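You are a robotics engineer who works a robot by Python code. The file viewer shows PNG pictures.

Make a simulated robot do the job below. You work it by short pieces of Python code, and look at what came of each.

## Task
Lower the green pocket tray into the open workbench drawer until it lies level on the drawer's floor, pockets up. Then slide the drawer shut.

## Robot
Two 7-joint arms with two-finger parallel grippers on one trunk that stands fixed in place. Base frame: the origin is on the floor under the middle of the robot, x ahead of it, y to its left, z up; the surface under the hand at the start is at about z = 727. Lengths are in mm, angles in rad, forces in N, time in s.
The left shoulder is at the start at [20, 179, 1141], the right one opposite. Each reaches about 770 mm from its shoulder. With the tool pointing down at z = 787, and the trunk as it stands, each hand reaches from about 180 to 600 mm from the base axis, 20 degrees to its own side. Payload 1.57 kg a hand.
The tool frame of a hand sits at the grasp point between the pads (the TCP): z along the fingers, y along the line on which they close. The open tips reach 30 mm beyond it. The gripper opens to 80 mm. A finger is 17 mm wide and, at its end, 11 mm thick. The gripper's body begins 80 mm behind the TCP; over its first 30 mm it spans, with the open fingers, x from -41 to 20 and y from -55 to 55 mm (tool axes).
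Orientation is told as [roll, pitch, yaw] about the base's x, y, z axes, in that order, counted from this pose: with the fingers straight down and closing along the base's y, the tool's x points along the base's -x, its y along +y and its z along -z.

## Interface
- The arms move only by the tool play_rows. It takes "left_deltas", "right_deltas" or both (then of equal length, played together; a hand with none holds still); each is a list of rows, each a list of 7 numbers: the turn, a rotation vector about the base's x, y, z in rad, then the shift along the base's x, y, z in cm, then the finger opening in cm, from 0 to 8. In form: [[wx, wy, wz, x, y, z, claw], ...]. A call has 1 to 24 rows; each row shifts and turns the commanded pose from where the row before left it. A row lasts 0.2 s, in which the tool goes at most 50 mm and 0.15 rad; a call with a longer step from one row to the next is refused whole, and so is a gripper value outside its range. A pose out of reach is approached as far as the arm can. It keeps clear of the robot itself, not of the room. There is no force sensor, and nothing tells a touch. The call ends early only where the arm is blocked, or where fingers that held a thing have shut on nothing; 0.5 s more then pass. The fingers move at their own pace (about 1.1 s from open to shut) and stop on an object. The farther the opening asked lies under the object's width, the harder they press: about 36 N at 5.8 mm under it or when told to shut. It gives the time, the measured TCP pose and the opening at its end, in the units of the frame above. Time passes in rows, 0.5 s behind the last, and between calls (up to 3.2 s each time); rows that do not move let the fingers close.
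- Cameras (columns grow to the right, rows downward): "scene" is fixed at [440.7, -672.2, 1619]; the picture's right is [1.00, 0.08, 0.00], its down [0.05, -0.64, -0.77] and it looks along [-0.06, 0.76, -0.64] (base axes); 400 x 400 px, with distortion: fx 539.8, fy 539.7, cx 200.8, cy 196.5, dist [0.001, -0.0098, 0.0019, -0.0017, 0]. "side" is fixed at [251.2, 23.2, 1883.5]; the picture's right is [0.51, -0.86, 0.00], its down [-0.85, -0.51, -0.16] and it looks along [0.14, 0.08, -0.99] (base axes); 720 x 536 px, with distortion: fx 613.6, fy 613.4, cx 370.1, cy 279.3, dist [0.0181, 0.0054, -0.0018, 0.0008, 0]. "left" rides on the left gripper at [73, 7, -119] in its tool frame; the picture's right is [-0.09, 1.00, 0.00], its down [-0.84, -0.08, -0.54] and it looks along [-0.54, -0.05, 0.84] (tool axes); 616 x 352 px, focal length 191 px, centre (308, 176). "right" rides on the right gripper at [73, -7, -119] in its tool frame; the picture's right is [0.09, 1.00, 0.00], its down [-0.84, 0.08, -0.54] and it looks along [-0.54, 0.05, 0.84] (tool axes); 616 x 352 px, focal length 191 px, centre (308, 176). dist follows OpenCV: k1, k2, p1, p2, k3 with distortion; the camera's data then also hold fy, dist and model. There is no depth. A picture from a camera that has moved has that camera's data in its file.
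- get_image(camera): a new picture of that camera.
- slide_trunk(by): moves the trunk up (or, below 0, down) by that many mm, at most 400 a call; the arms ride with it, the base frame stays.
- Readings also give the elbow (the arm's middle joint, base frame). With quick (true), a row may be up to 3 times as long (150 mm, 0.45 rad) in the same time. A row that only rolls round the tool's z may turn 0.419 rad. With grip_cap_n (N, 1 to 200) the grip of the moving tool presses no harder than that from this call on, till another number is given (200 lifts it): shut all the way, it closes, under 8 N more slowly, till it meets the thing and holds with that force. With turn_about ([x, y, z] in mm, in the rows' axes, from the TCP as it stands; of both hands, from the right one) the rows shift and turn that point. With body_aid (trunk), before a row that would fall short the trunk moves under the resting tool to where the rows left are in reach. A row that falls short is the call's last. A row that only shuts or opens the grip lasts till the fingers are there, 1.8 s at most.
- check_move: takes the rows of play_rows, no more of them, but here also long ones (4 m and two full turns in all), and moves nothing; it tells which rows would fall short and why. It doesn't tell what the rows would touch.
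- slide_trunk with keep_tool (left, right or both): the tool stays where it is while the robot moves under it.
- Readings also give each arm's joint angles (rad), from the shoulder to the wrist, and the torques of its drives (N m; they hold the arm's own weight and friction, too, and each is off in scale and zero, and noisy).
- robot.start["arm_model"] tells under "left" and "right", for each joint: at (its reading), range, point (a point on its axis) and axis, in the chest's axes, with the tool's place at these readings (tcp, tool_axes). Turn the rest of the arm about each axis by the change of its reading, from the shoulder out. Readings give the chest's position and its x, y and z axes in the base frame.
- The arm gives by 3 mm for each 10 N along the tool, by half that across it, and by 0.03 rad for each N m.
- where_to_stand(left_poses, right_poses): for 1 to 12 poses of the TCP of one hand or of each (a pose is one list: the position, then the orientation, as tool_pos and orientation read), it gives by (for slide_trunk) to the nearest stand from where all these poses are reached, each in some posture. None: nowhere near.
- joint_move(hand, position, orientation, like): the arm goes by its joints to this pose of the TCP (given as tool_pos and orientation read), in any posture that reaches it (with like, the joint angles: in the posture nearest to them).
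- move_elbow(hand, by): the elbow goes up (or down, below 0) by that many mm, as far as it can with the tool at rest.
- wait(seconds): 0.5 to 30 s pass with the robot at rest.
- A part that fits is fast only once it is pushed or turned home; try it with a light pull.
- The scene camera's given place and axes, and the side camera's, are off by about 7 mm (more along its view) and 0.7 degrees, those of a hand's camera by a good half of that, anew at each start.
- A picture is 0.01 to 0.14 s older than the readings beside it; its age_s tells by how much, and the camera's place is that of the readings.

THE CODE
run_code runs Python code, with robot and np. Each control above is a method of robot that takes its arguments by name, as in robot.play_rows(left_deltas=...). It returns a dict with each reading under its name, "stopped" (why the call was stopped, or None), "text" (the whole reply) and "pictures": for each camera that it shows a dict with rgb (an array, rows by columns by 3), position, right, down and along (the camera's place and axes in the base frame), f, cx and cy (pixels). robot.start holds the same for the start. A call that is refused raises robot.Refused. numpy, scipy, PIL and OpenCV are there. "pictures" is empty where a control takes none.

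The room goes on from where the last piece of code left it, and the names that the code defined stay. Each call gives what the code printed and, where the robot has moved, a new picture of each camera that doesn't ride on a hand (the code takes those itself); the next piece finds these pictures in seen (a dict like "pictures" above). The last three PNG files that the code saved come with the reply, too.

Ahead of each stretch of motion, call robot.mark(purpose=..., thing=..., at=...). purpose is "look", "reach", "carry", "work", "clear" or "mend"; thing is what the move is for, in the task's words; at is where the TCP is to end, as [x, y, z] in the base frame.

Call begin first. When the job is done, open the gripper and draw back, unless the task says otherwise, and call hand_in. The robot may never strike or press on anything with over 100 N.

Request:
begin()

```text
The code runs in /workdir/runs/start0.
t: 0.0
left_tool_pos: [426.3, 380.1, 1142.9]
left_orientation: [0.0, 0.001, 0.001]
left_grip_width: 79.8
left_joint angles: [2.103, 0.958, -1.663, 1.145, 1.712, -2.011, 0.206]
left_joint torques: [10.67, -4.45, 5.07, -0.17, -0.08, 0.05, -0.09]
left_elbow: [186.3, 401.4, 1235.6]
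right_tool_pos: [451.8, -51.1, 1081.3]
right_orientation: [-0.001, 0.0, 0.0]
right_grip_width: 79.9
right_joint angles: [1.691, 0.33, -1.218, 1.335, -1.548, 1.977, -2.112]
right_joint torques: [13.42, -1.01, 6.0, 0.34, 0.13, 0.01, 0.0]
right_elbow: [303.8, -246.3, 1183.4]
trunk travel left (down, up): [-194.0, 376.0]
chest position: [0.1, -0.2, 1141.8]
chest axes: [[1.0, 0.0, 0.0], [0.0, 1.0, 0.0], [0.0, 0.0, 1.0]]
at 0 s; pictures: scene, side
```

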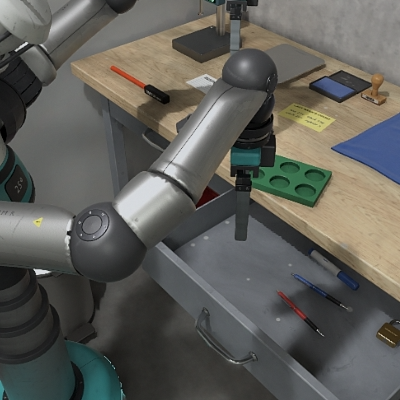

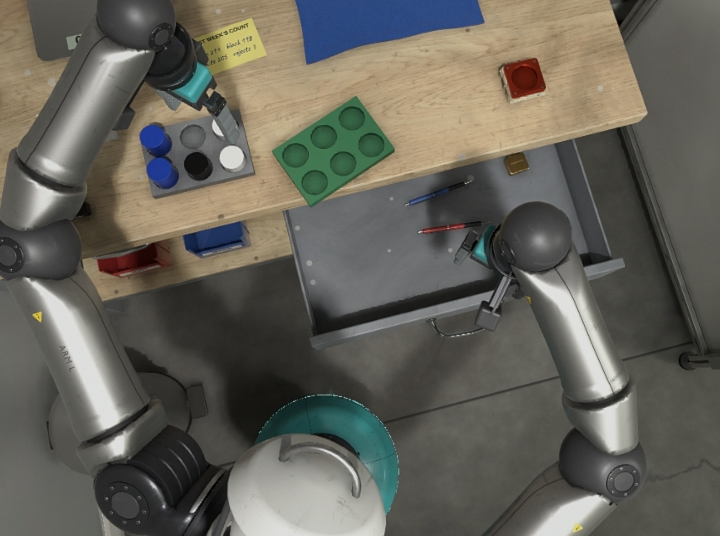

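```python
from PIL import Image
import cv2, pickle
print(robot.start.keys())
P0={}
for c in ['scene','side','left','right']:
    r=robot.get_image(camera=c)
    P0[c]=r['pictures'][c]
    print(c,{k:v for k,v in P0[c].items() if k!='rgb'})
def save(p,name,s=2,box=None):
    im=Image.fromarray(p['rgb'] if isinstance(p,dict) else p)
    if box: im=im.crop(box)
    im=im.resize((int(im.width*s),int(im.height*s)),Image.BICUBIC); im.save(name)
save(P0['scene'],'a.png',3); save(P0['left'],'b.png',2); save(P0['right'],'c.png',2)
print(robot.start['arm_model'])
```

```text
dict_keys(['stopped', 'text', 't', 'left_tool_pos', 'left_orientation', 'left_grip_width', 'left_joint angles', 'left_joint torques', 'left_elbow', 'right_tool_pos', 'right_orientation', 'right_grip_width', 'right_joint angles', 'right_joint torques', 'right_elbow', 'trunk travel left (down, up)', 'chest position', 'chest axes', 'pictures', 'arm_model'])
scene {'position': array([ 440.7, -672.2, 1619. ]), 'right': array([0.9964, 0.0842, 0.    ]), 'down': array([ 0.0541, -0.6409, -0.7657]), 'along': array([-0.0645,  0.763 , -0.6431]), 'f': 539.8, 'cx': 200.8, 'cy': 196.5, 'fy': 539.7, 'dist': array([ 0.001 , -0.0098,  0.0019, -0.0017,  0.    ]), 'model': 'radial', 'age_s': 0.084}
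side {'position': array([ 251.2,   23.2, 1883.5]), 'right': array([ 0.5137, -0.858 ,  0.    ]), 'down': array([-0.8465, -0.5069, -0.1627]), 'along': array([ 0.1396,  0.0836, -0.9867]), 'f': 613.6, 'cx': 370.1, 'cy': 279.3, 'fy': 613.4, 'dist': array([ 0.0181,  0.0054, -0.0018,  0.0008,  0.    ]), 'model': 'radial', 'age_s': 0.075}
left {'position': array([ 353.9,  386.4, 1261.7]), 'right': array([ 9.070e-02,  9.958e-01, -9.000e-04]), 'down': array([ 0.8371, -0.0758,  0.5418]), 'along': array([ 0.5395, -0.0499, -0.8405]), 'f': 190.7, 'cx': 308.0, 'cy': 176.0, 'age_s': 0.071}
right {'position': array([ 379.5,  -57.3, 1202.5]), 'right': array([-9.230e-02,  9.957e-01, -9.000e-04]), 'down': array([0.8365, 0.078 , 0.5424]), 'along': array([ 0.5402,  0.0494, -0.8401]), 'f': 190.7, 'cx': 308.0, 'cy': 176.0, 'age_s': 0.105}
{'left': {'at': [2.10312, 0.95888, -1.66278, 1.14563, 1.71304, -2.0101, 0.20525], 'range': [[-1.15192, 2.96706], [-0.40143, 2.56563], [-2.56563, 2.56563], [0.03491, 2.51327], [-2.86234, 2.86234], [-2.00713, 2.00713], [-3.00197, 3.00197]], 'point': [[20.0, 113.2, 0.0], [20.0, 179.2, 0.0], [63.2, 250.7, 25.5], [185.3, 401.4, 94.4], [265.6, 413.4, 134.5], [427.6, 379.9, 212.2], [427.6, 379.9, 157.2]], 'axis': [[0.0, -1.0, 0.0], [-0.5075, 0.0, 0.8616], [-0.4949, -0.8186, -0.2915], [0.4406, 0.0528, -0.8962], [-0.8864, 0.1833, -0.425], [-0.2029, -0.9792, 0.0008], [0.0004, 0.0007, 1.0]], 'slides': [False, False, False, False, False, False, False], 'tcp': [427.5, 379.8, 2.2], 'tool_axes': [[-1.0, -0.0009, 0.0004], [-0.0009, 1.0, -0.0007], [-0.0004, -0.0007, -1.0]]}, 'right': {'at': [1.69122, 0.33004, -1.21789, 1.3343, -1.54723, 1.97763, -2.1122], 'range': [[-1.15192, 2.96706], [-0.40143, 2.56563], [-2.56563, 2.56563], [0.03491, 2.51327], [-2.86234, 2.86234], [-2.00713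, 2.00713], [-3.00197, 3.00197]], 'point': [[20.0, -113.2, 0.0], [20.0, -179.2, 0.0], [102.0, -207.5, 9.9], [300.9, -248.5, 43.9], [365.7, -195.6, 78.5], [452.2, -51.7, 150.8], [452.2, -51.7, 95.8]], 'axis': [[0.0, -1.0, 0.0], [0.1202, 0.0, -0.9928], [0.9392, -0.3241, 0.1137], [-0.224, -0.327, 0.9181], [0.4731, 0.7871, 0.3958], [-0.8571, 0.5152, 0.0], [0.0, 0.0, -1.0]], 'slides': [False, False, False, False, False, False, False], 'tcp': [452.2, -51.7, -59.2], 'tool_axes': [[-1.0, -0.0001, 0.0], [-0.0001, 1.0, 0.0], [0.0, 0.0, -1.0]]}}
at 0 s; pictures: a.png, b.png, c.png
```

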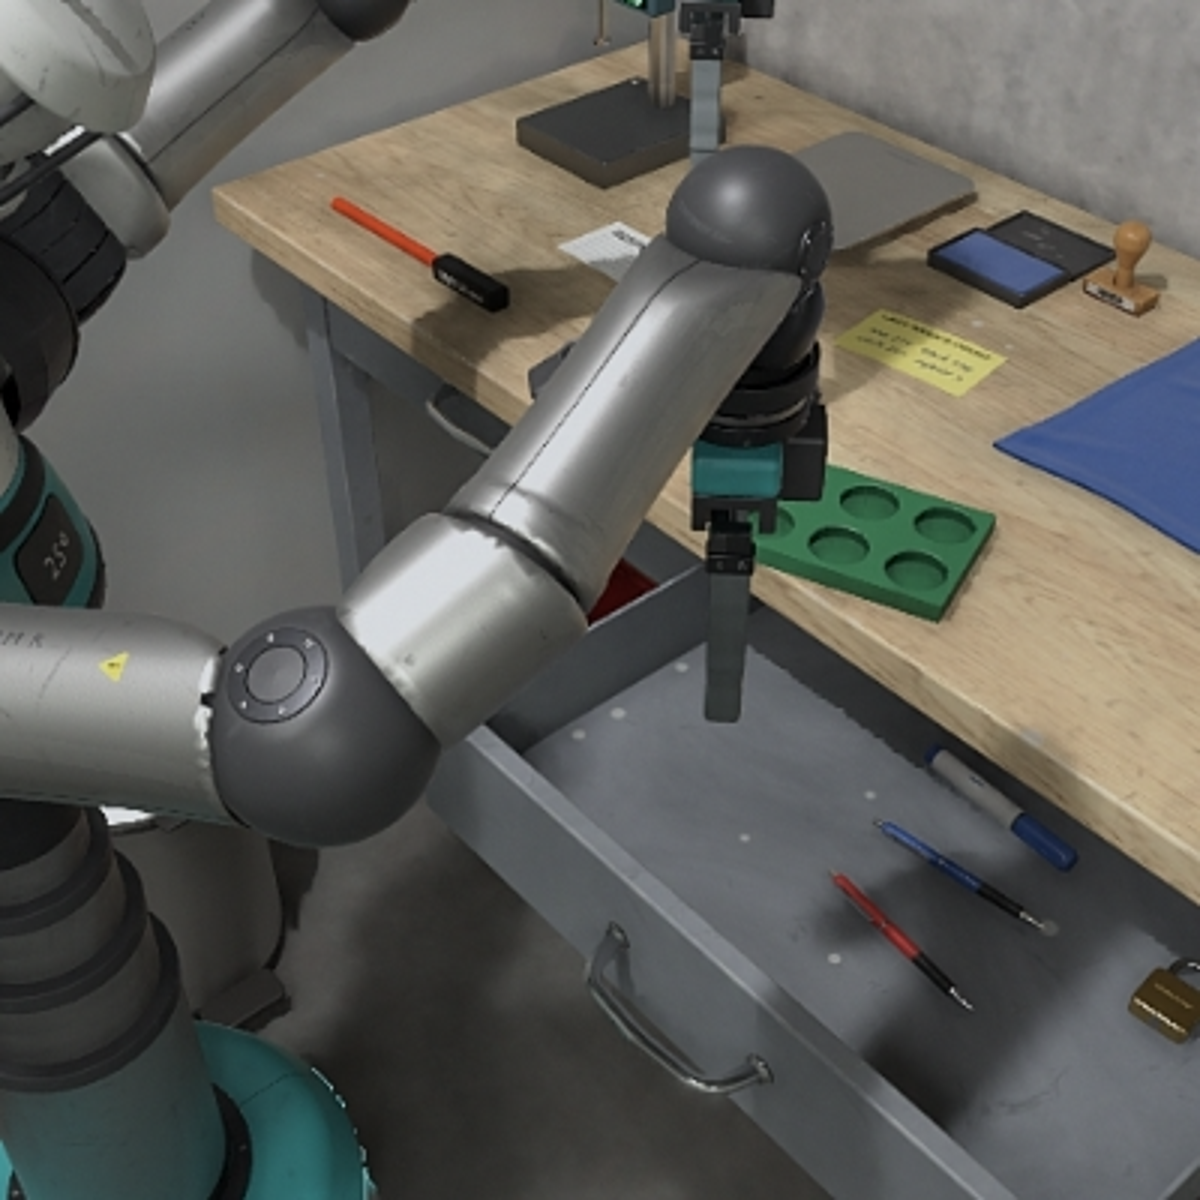

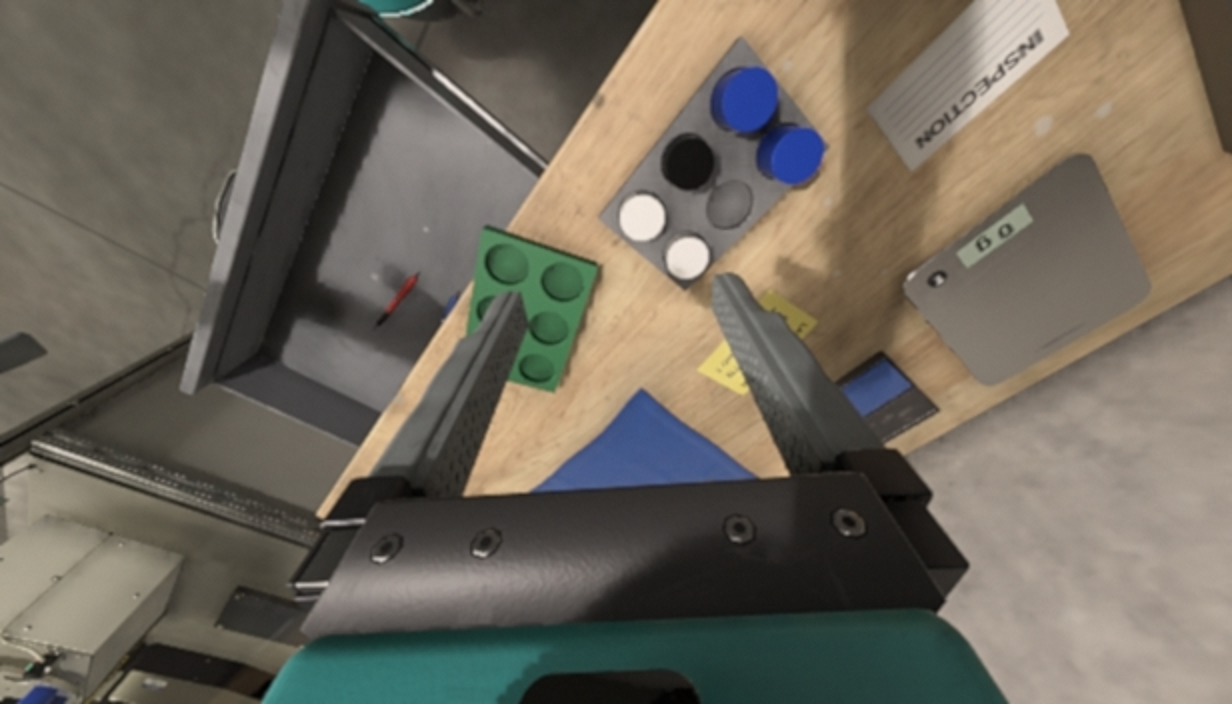

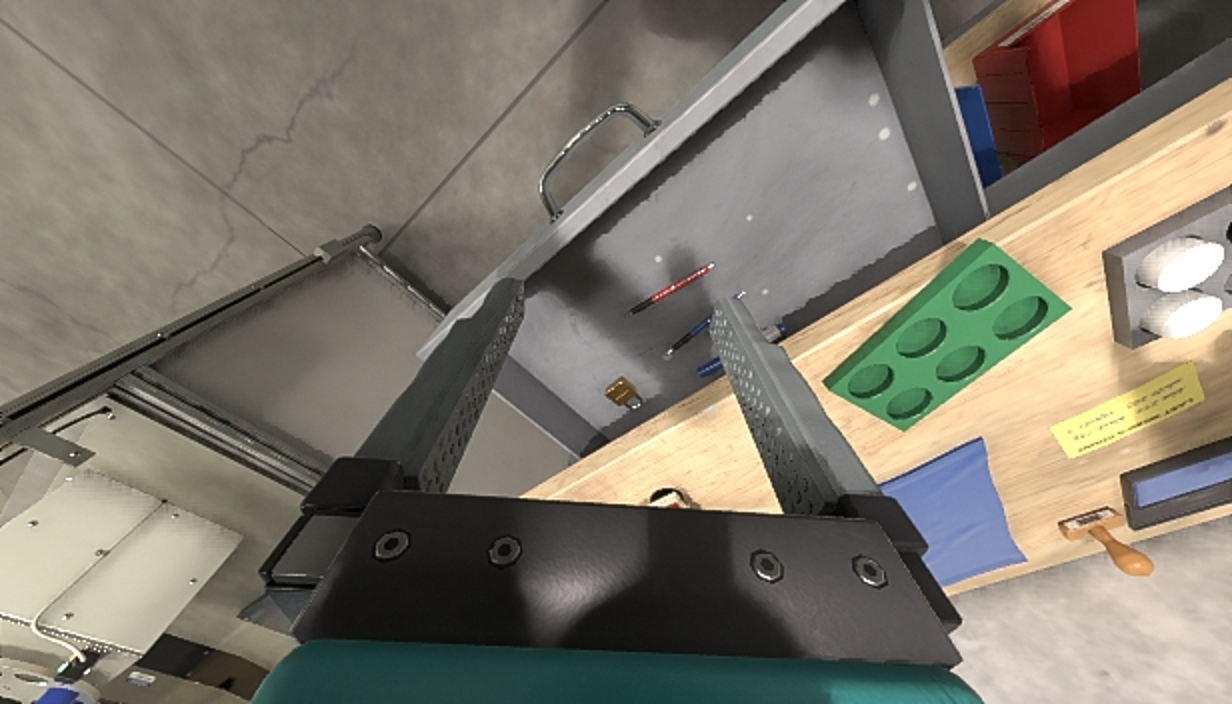

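```python
from PIL import ImageDraw
def zoom(p,name,box,s,step=10):
    im=Image.fromarray(p['rgb']).crop(box)
    im=im.resize((int(im.width*s),int(im.height*s)),Image.BICUBIC)
    d=ImageDraw.Draw(im)
    for x in range((box[0]//step+1)*step,box[2],step):
        X=(x-box[0]+.5)*s; d.line([X,0,X,8],fill='yellow'); d.text((X-8,10),str(x),fill='yellow')
    for y in range((box[1]//step+1)*step,box[3],step):
        Y=(y-box[1]+.5)*s; d.line([0,Y,8,Y],fill='yellow'); d.text((10,Y-5),str(y),fill='yellow')
    im.save(name)
zoom(P0['side'],'a.png',(260,85,410,215),8)
zoom(P0['right'],'b.png',(400,105,550,225),8)
zoom(P0['scene'],'c.png',(230,140,350,220),10)
```

```text
at 0 s; pictures: a.png, b.png, c.png
```

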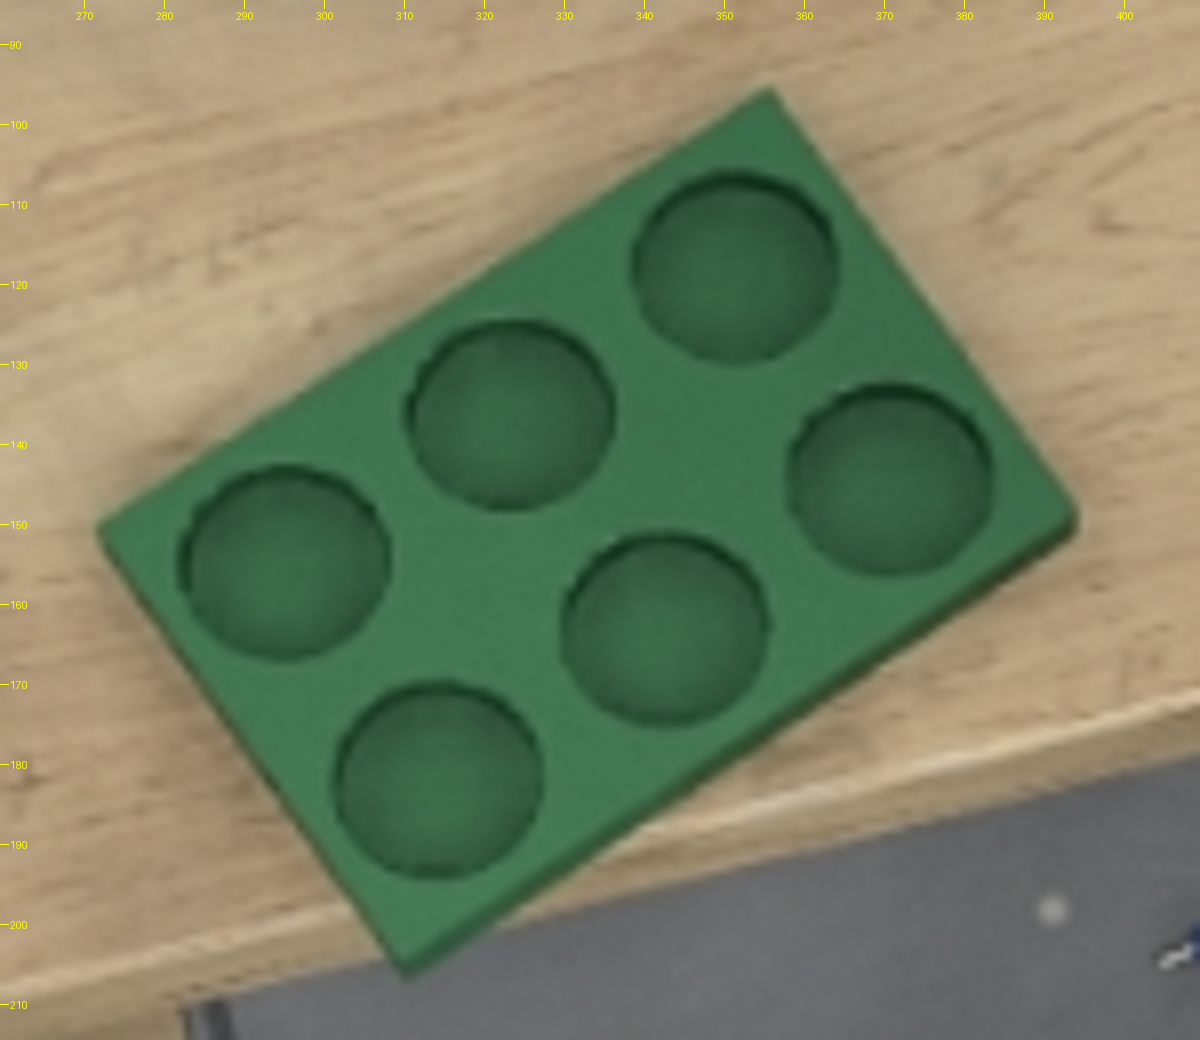

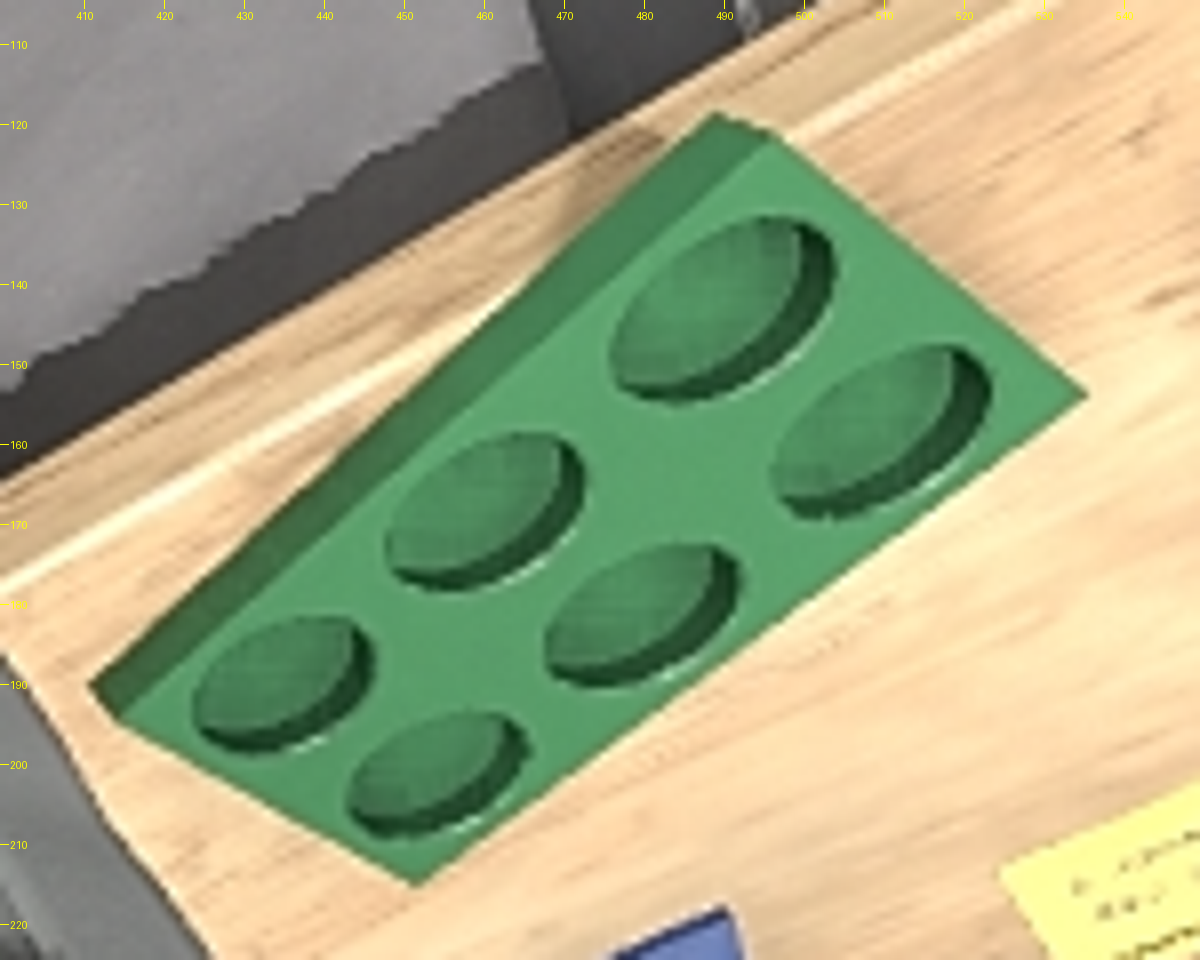

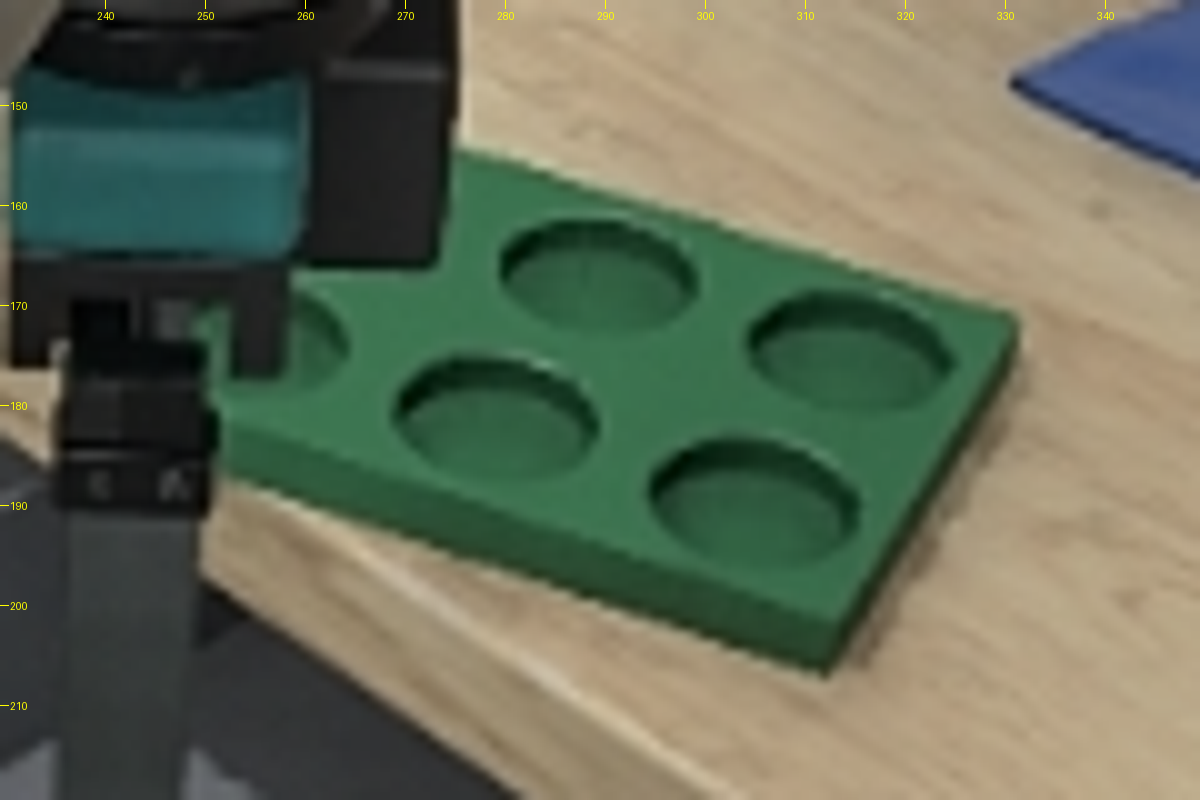

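```python
def Rm(p): return np.array([p['right'],p['down'],p['along']],float)
def Km(p): return np.array([[p['f'],0,p['cx']],[0,p.get('fy',p['f']),p['cy']],[0,0,1.]])
def ray(p,uv):
    d=np.array(p.get('dist',np.zeros(5)),float)
    xy=cv2.undistortPoints(np.array([[uv]],float),Km(p),d)[0,0]
    v=Rm(p).T@np.array([xy[0],xy[1],1.]); return np.array(p['position'],float),v/np.linalg.norm(v)
def proj(p,X):
    X=np.atleast_2d(np.array(X,float)); c=(X-p['position'])@Rm(p).T
    d=np.array(p.get('dist',np.zeros(5)),float)
    return cv2.projectPoints(c,np.zeros(3),np.zeros(3),Km(p),d)[0][:,0,:]
def onz(p,uv,z):
    o,v=ray(p,uv); return o+v*(z-o[2])/v[2]
def tri(obs):
    A=np.zeros((3,3));b=np.zeros(3)
    for p,uv in obs:
        o,v=ray(p,uv);M=np.eye(3)-np.outer(v,v);A+=M;b+=M@o
    X=np.linalg.solve(A,b)
    return X,[np.round(proj(p,X)[0]-uv,1) for p,uv in obs]
def z2(box,s,x,y): return (box[0]+x/s-.5,box[1]+y/s-.5)
np.set_printoptions(precision=3,suppress=True)
S=lambda x,y:(P0['side'],z2((260,85),8,x,y))
R=lambda x,y:(P0['right'],z2((400,105),8,x,y))
C=lambda x,y:(P0['scene'],z2((230,140),10,x,y))
obs={'A near-left':[S(405,962),R(772,133)],
'B far-left':[S(95,527),R(1089,394)],
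'C far-right':[S(771,85),R(417,887),C(1020,315)],
'D near-right':[S(1080,511),R(117,722),C(832,622)],
'Db':[S(1078,530),R(87,685),C(828,678)],
'Ab':[S(408,982),R(716,111)],
'p_nl':[S(438,780),R(722,310)],
'p_nm':[S(665,629),R(486,511),C(496,418)],
'p_nr':[S(890,479),R(284,684),C(754,502)],
'p_fl':[S(284,563),R(881,432)],
'p_fm':[S(510,415),R(642,615),C(599,277)],
'p_fr':[S(735,267),R(437,774),C(851,352)],
}
for k,o in obs.items(): print(k,*tri(o))
zoom(P0['left'],'a.png',(215,100,315,210),10)
zoom(P0['side'],'b.png',(260,120,660,370),3.5,20)
zoom(P0['right'],'c.png',(190,0,520,250),4,20)
```

```text
A near-left [446.558 258.155 890.975] [array([-0.6,  1. ]), array([-0.5,  1.2])]
B far-left [494.4   364.26  892.306] [array([-0.3,  0.4]), array([-0.3,  0.5])]
C far-right [649.667 289.619 898.349] [array([0.3, 1.3]), array([2.5, 0.8]), array([1. , 1.3])]
D near-right [601.44  184.271 897.486] [array([0.4, 1.7]), array([2.1, 0.4]), array([1.2, 0.8])]
Db [602.878 185.065 881.013] [array([0.3, 2. ]), array([2.3, 0.7]), array([1.2, 1. ])]
Ab [446.334 258.951 875.513] [array([-0.5,  0.9]), array([-0.5,  1.1])]
p_nl [484.683 273.757 888.675] [array([-0.5,  0.7]), array([-0.5,  0.8])]
p_nm [534.404 246.755 896.196] [array([-0.1,  1.7]), array([2.4, 0.7]), array([1.1, 1.1])]
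p_nr [587.656 223.058 895.855] [array([0.2, 1.5]), array([2.3, 0.7]), array([0.9, 1.1])]
p_fl [508.64  326.385 890.423] [array([-0.4,  0.4]), array([-0.3,  0.5])]
p_fm [558.519 299.692 896.188] [array([-0. ,  1.3]), array([2.3, 0.5]), array([1., 1.])]
p_fr [611.614 275.704 896.591] [array([0.2, 1.1]), array([2.3, 0.7]), array([0.8, 1.2])]
at 0 s; pictures: a.png, b.png, c.png
```

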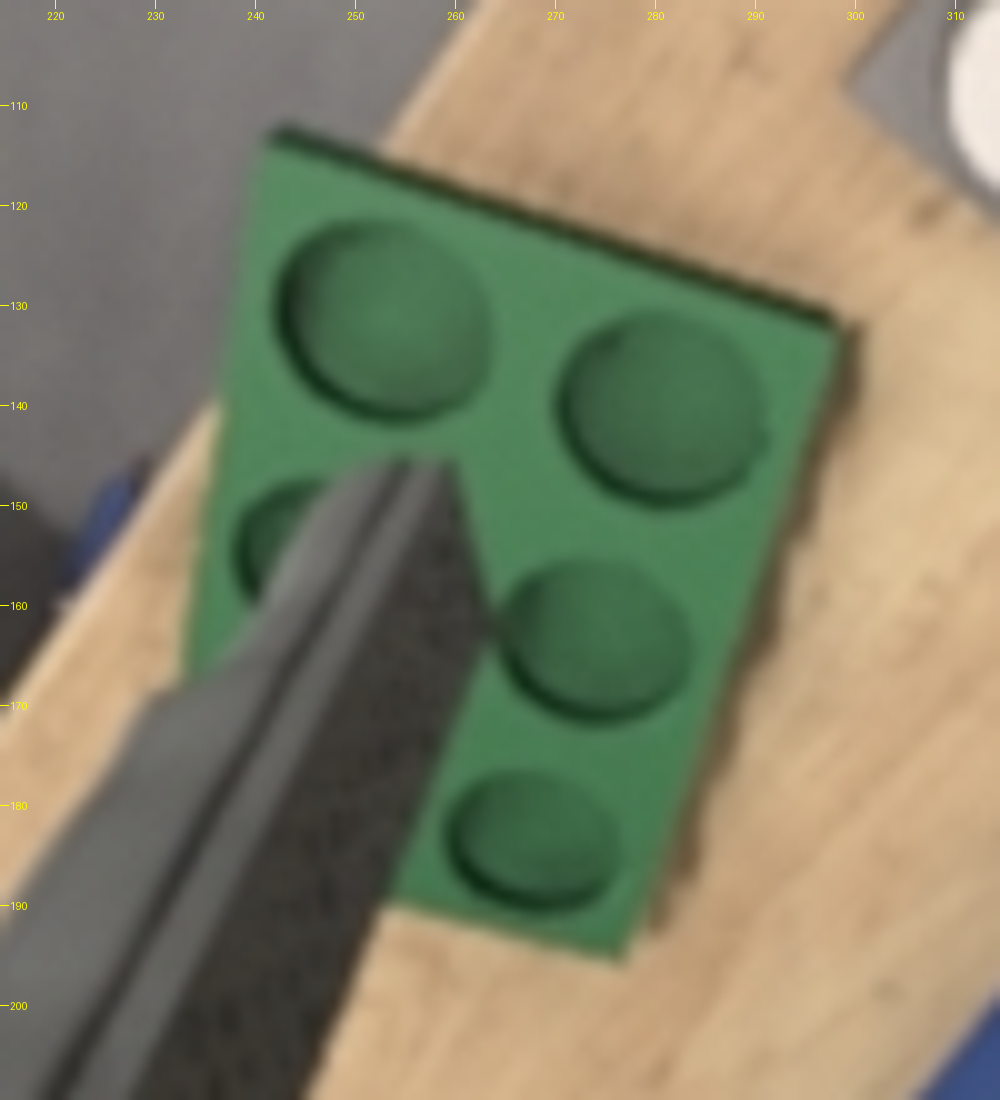

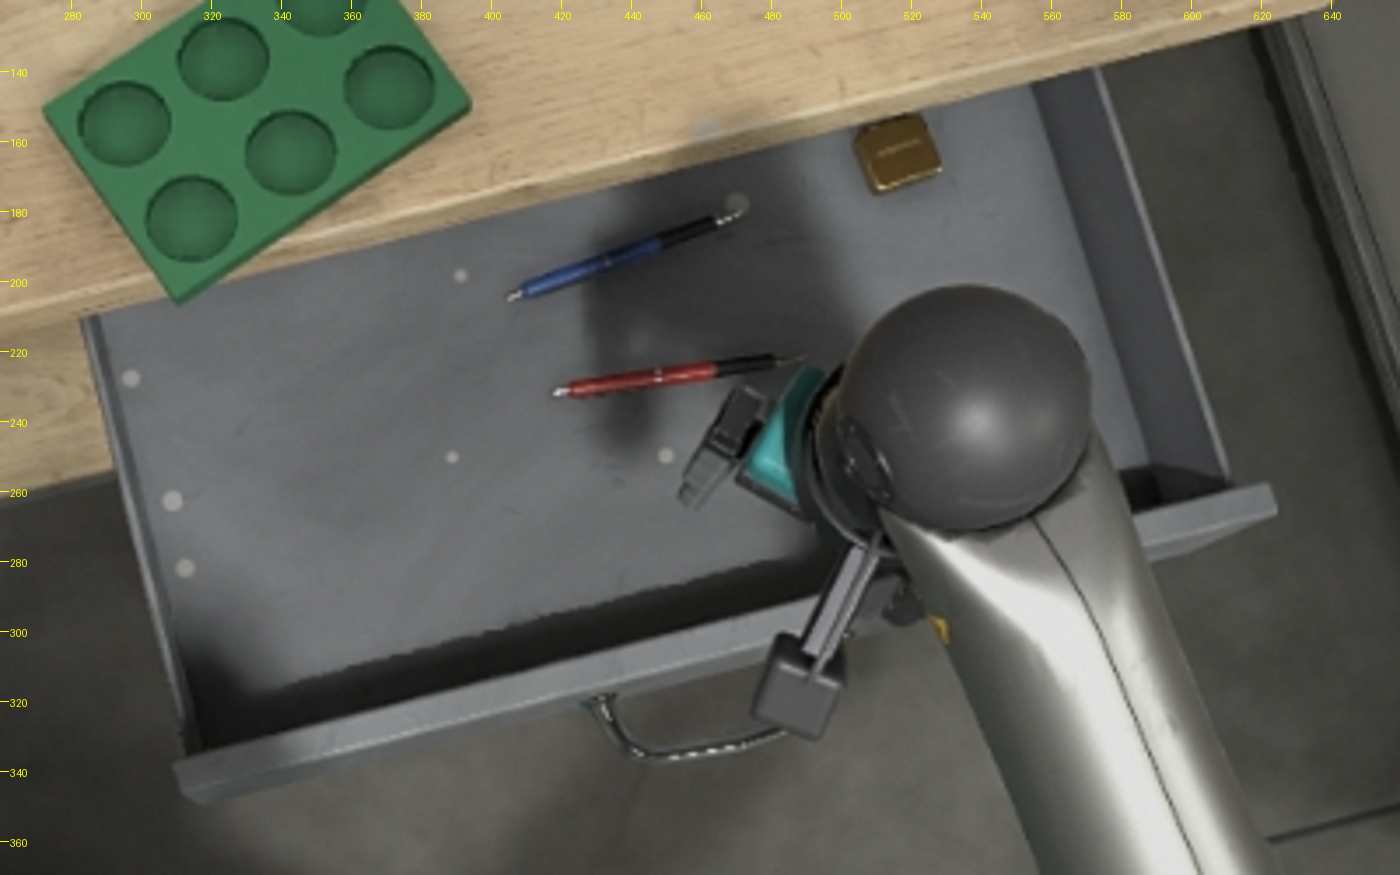

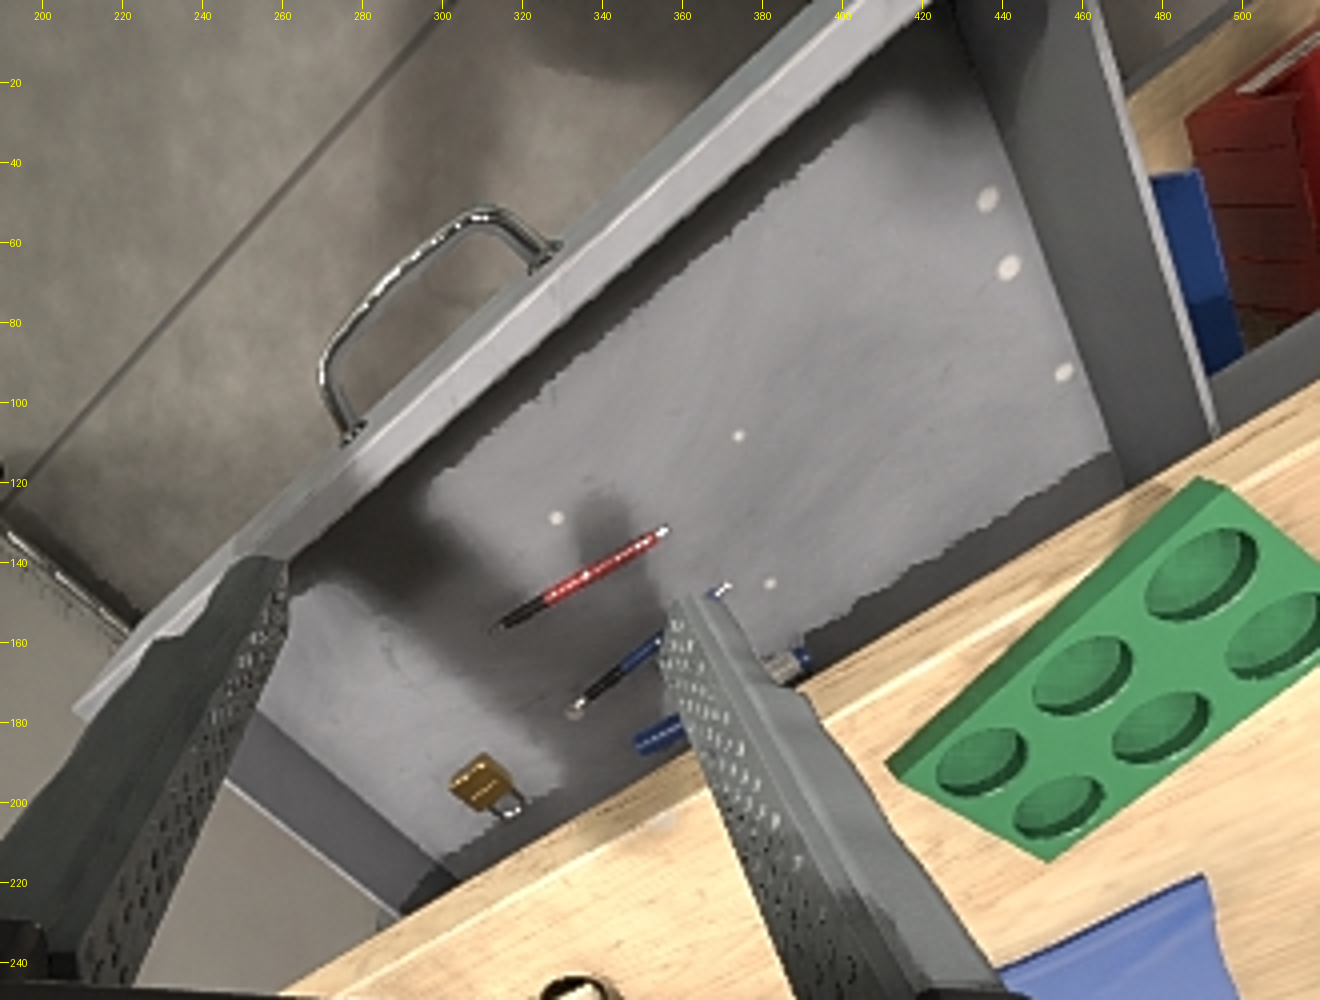

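```python
zoom(P0['scene'],'a.png',(130,170,400,400),5,20)
zoom(P0['left'],'b.png',(80,0,320,230),5,20)
zoom(P0['side'],'c.png',(120,0,320,220),5,20)
```

```text
at 0 s; pictures: a.png, b.png, c.png
```

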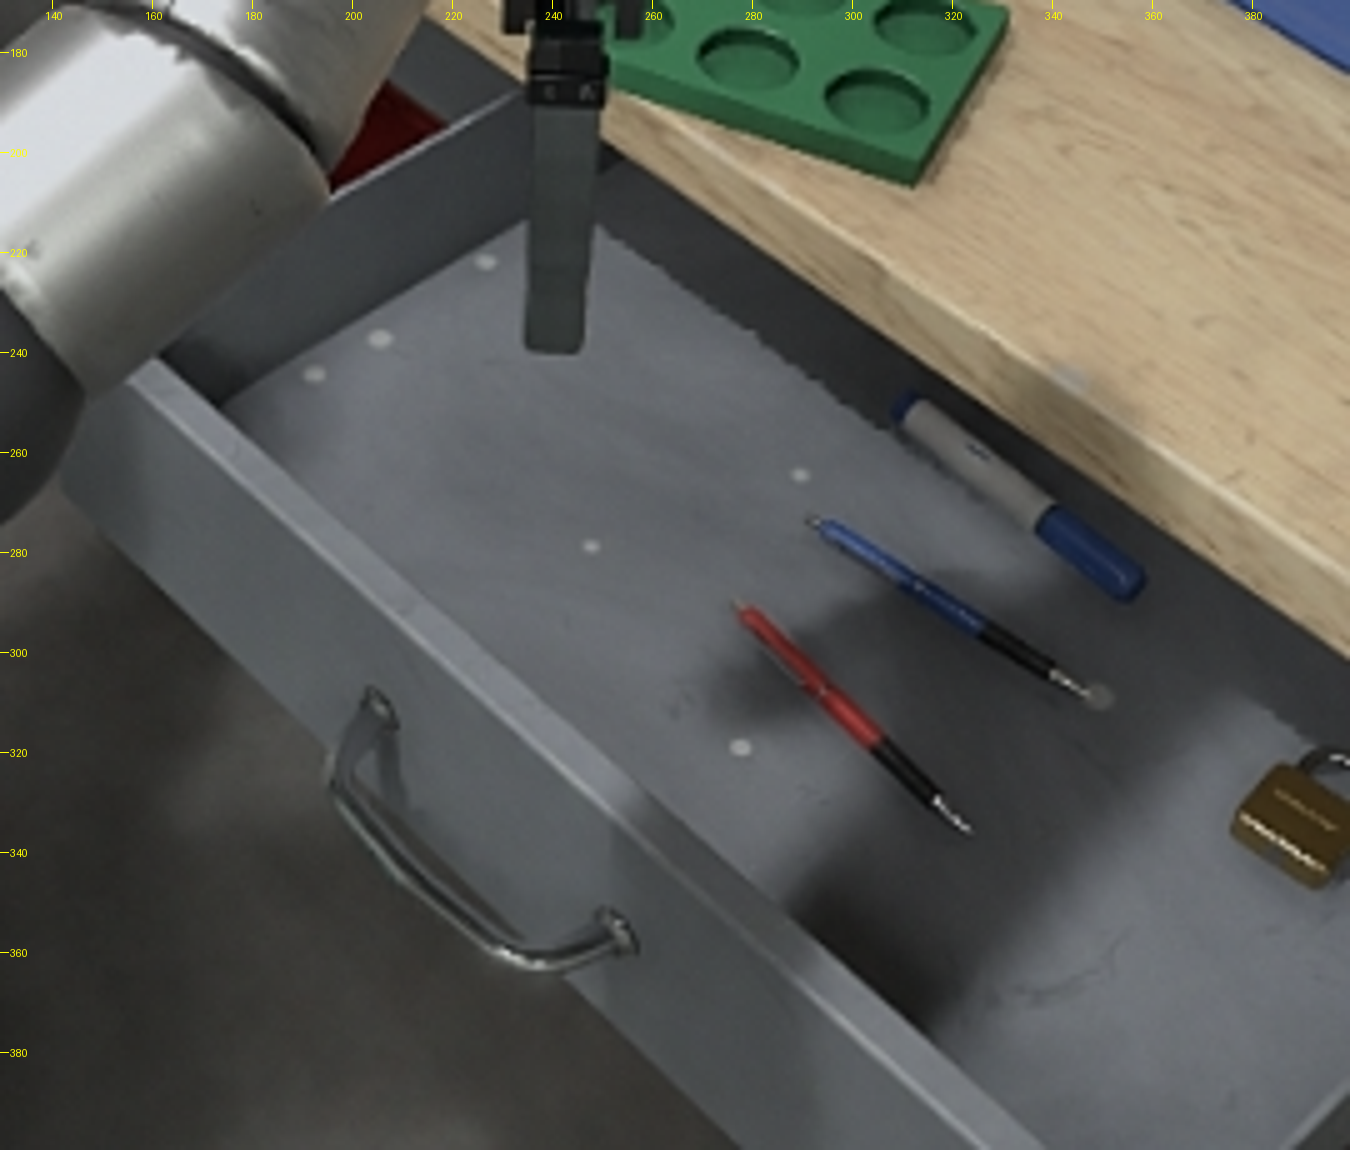

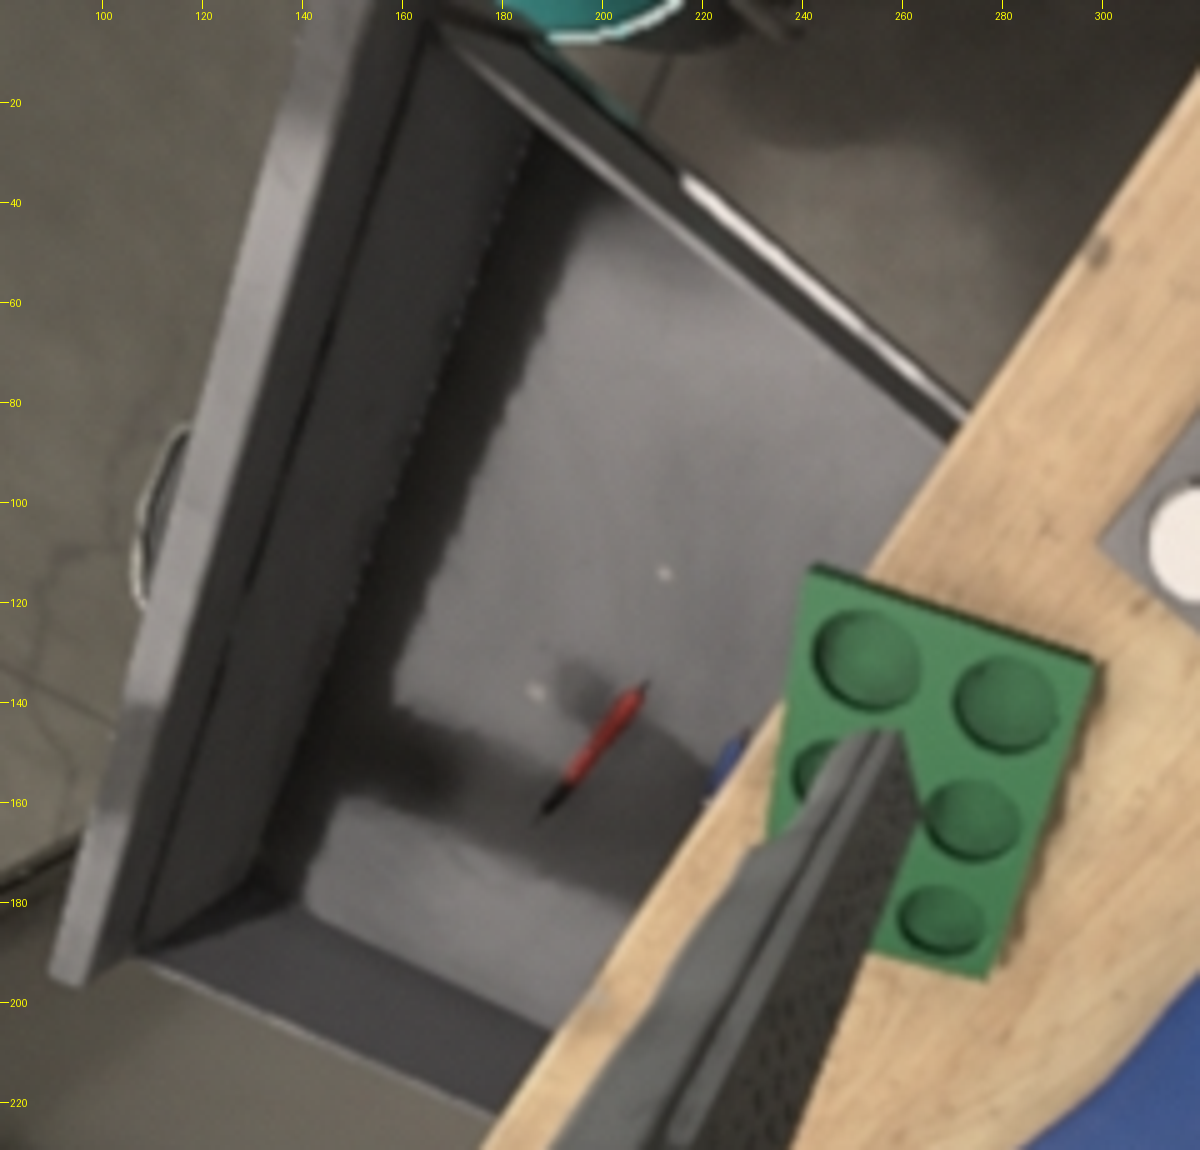

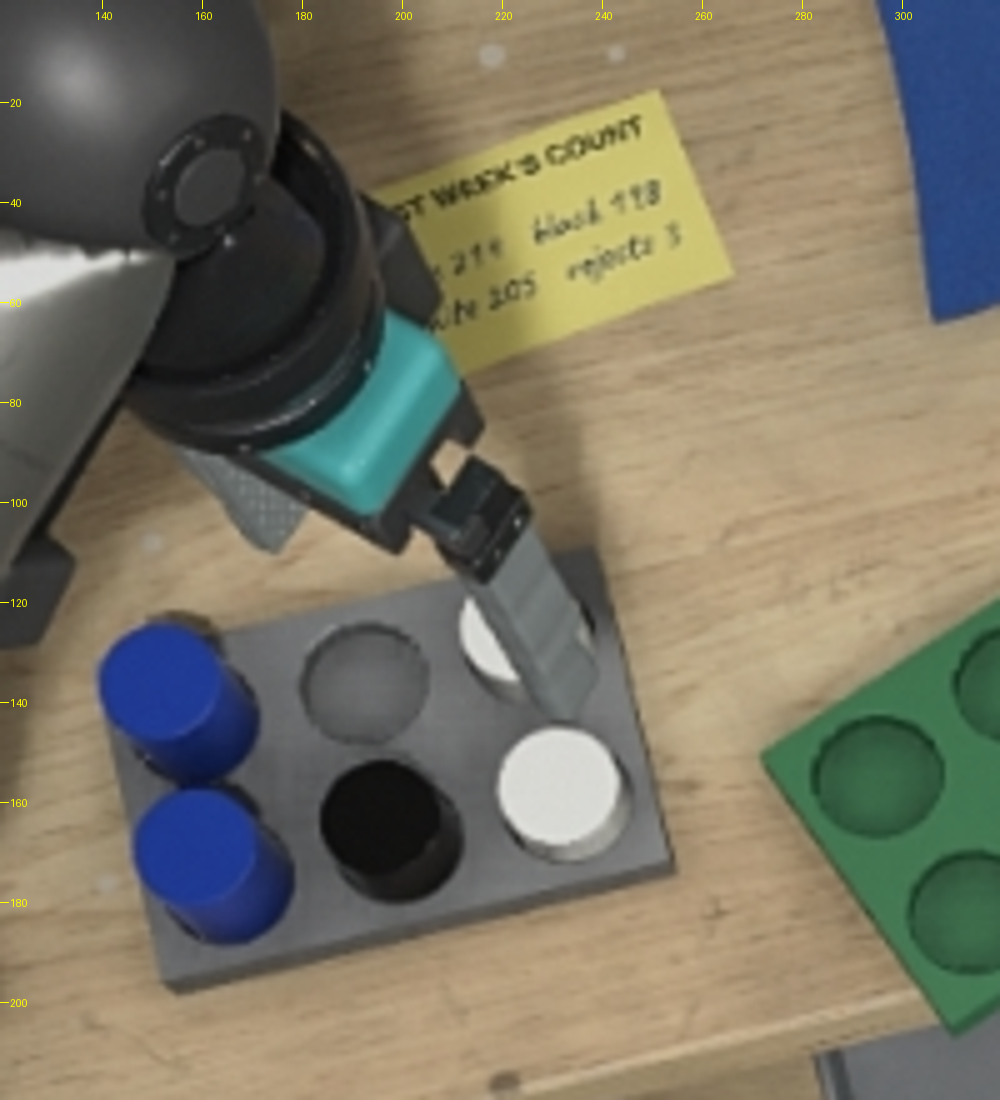

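```python
from scipy.spatial.transform import Rotation as Rot
from scipy.optimize import least_squares
for c in P0: P0[c]['cam']=c
L=lambda x,y:(P0['left'],z2((215,100),10,x,y))
S2=lambda x,y:(P0['side'],z2((260,120),3.5,x,y))
R2=lambda x,y:(P0['right'],z2((190,0),4,x,y))
C2=lambda x,y:(P0['scene'],z2((130,170),5,x,y))
L2=lambda x,y:(P0['left'],z2((80,0),5,x,y))
S3=lambda x,y:(P0['side'],z2((120,0),5,x,y))
C0=lambda x,y:(P0['scene'],z2((0,0),3,x,y))
L0=lambda x,y:(P0['left'],z2((0,0),2,x,y))
R0=lambda x,y:(P0['right'],z2((0,0),2,x,y))
obs['A near-left'].append(L(263,145)); obs['B far-left'].append(L(843,333)); obs['C far-right'].append(L(624,963))
obs['p_nl'].append(L(382,323)); obs['p_fl'].append(L(661,410)); obs['p_fm'].append(L(592,642)); obs['p_fr'].append(L(533,842))
obs['s1']=[S2(131,378),R2(1064,372),C2(486,262)]
obs['s2']=[S2(172,501),R2(1009,267),C2(380,339)]
obs['s3']=[S2(185,568),R2(988,199),C2(314,374)]
obs['s4']=[S2(452,457),R2(739,436),C2(591,546),L2(665,574)]
obs['s5']=[S2(461,276),R2(770,583),C2(800,475)]
obs['s6']=[S2(666,456),R2(557,518),C2(741,747),L2(536,691)]
obs['s7']=[S2(737,204),R2(575,712),C2(1098,696)]
obs['cloth']=[S3(934,324),R(727,904),C(1008,84),L0(642,388)]
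obs['y1']=[S3(735,273),C0(961,396),R0(1050,424),L0(697,370)]
obs['y2']=[S3(659,89),C0(1007,359),R0(1072,459)]
obs['knot']=[S3(505,1082),L2(1098,252),R0(1216,128)]
obs['frontR']=[S2(1277,511),R2(72,709),L2(48,976)]
obs['hL']=[S2(598,700),R2(545,257),C2(379,712)]
obs['hR']=[R2(353,435),C2(619,932)]
obs['redL']=[S2(555,393),R2(667,529),C2(735,601),L2(648,683)]
obs['blueL']=[S2(507,299),R2(730,587),C2(808,519)]
zoom(P0['left'],'a.png',(220,125,400,215),7)
zoom(P0['right'],'b.png',(220,125,400,215),7)
zoom(P0['side'],'c.png',(440,210,520,340),8)
```

```text
at 0 s; pictures: a.png, b.png, c.png
```

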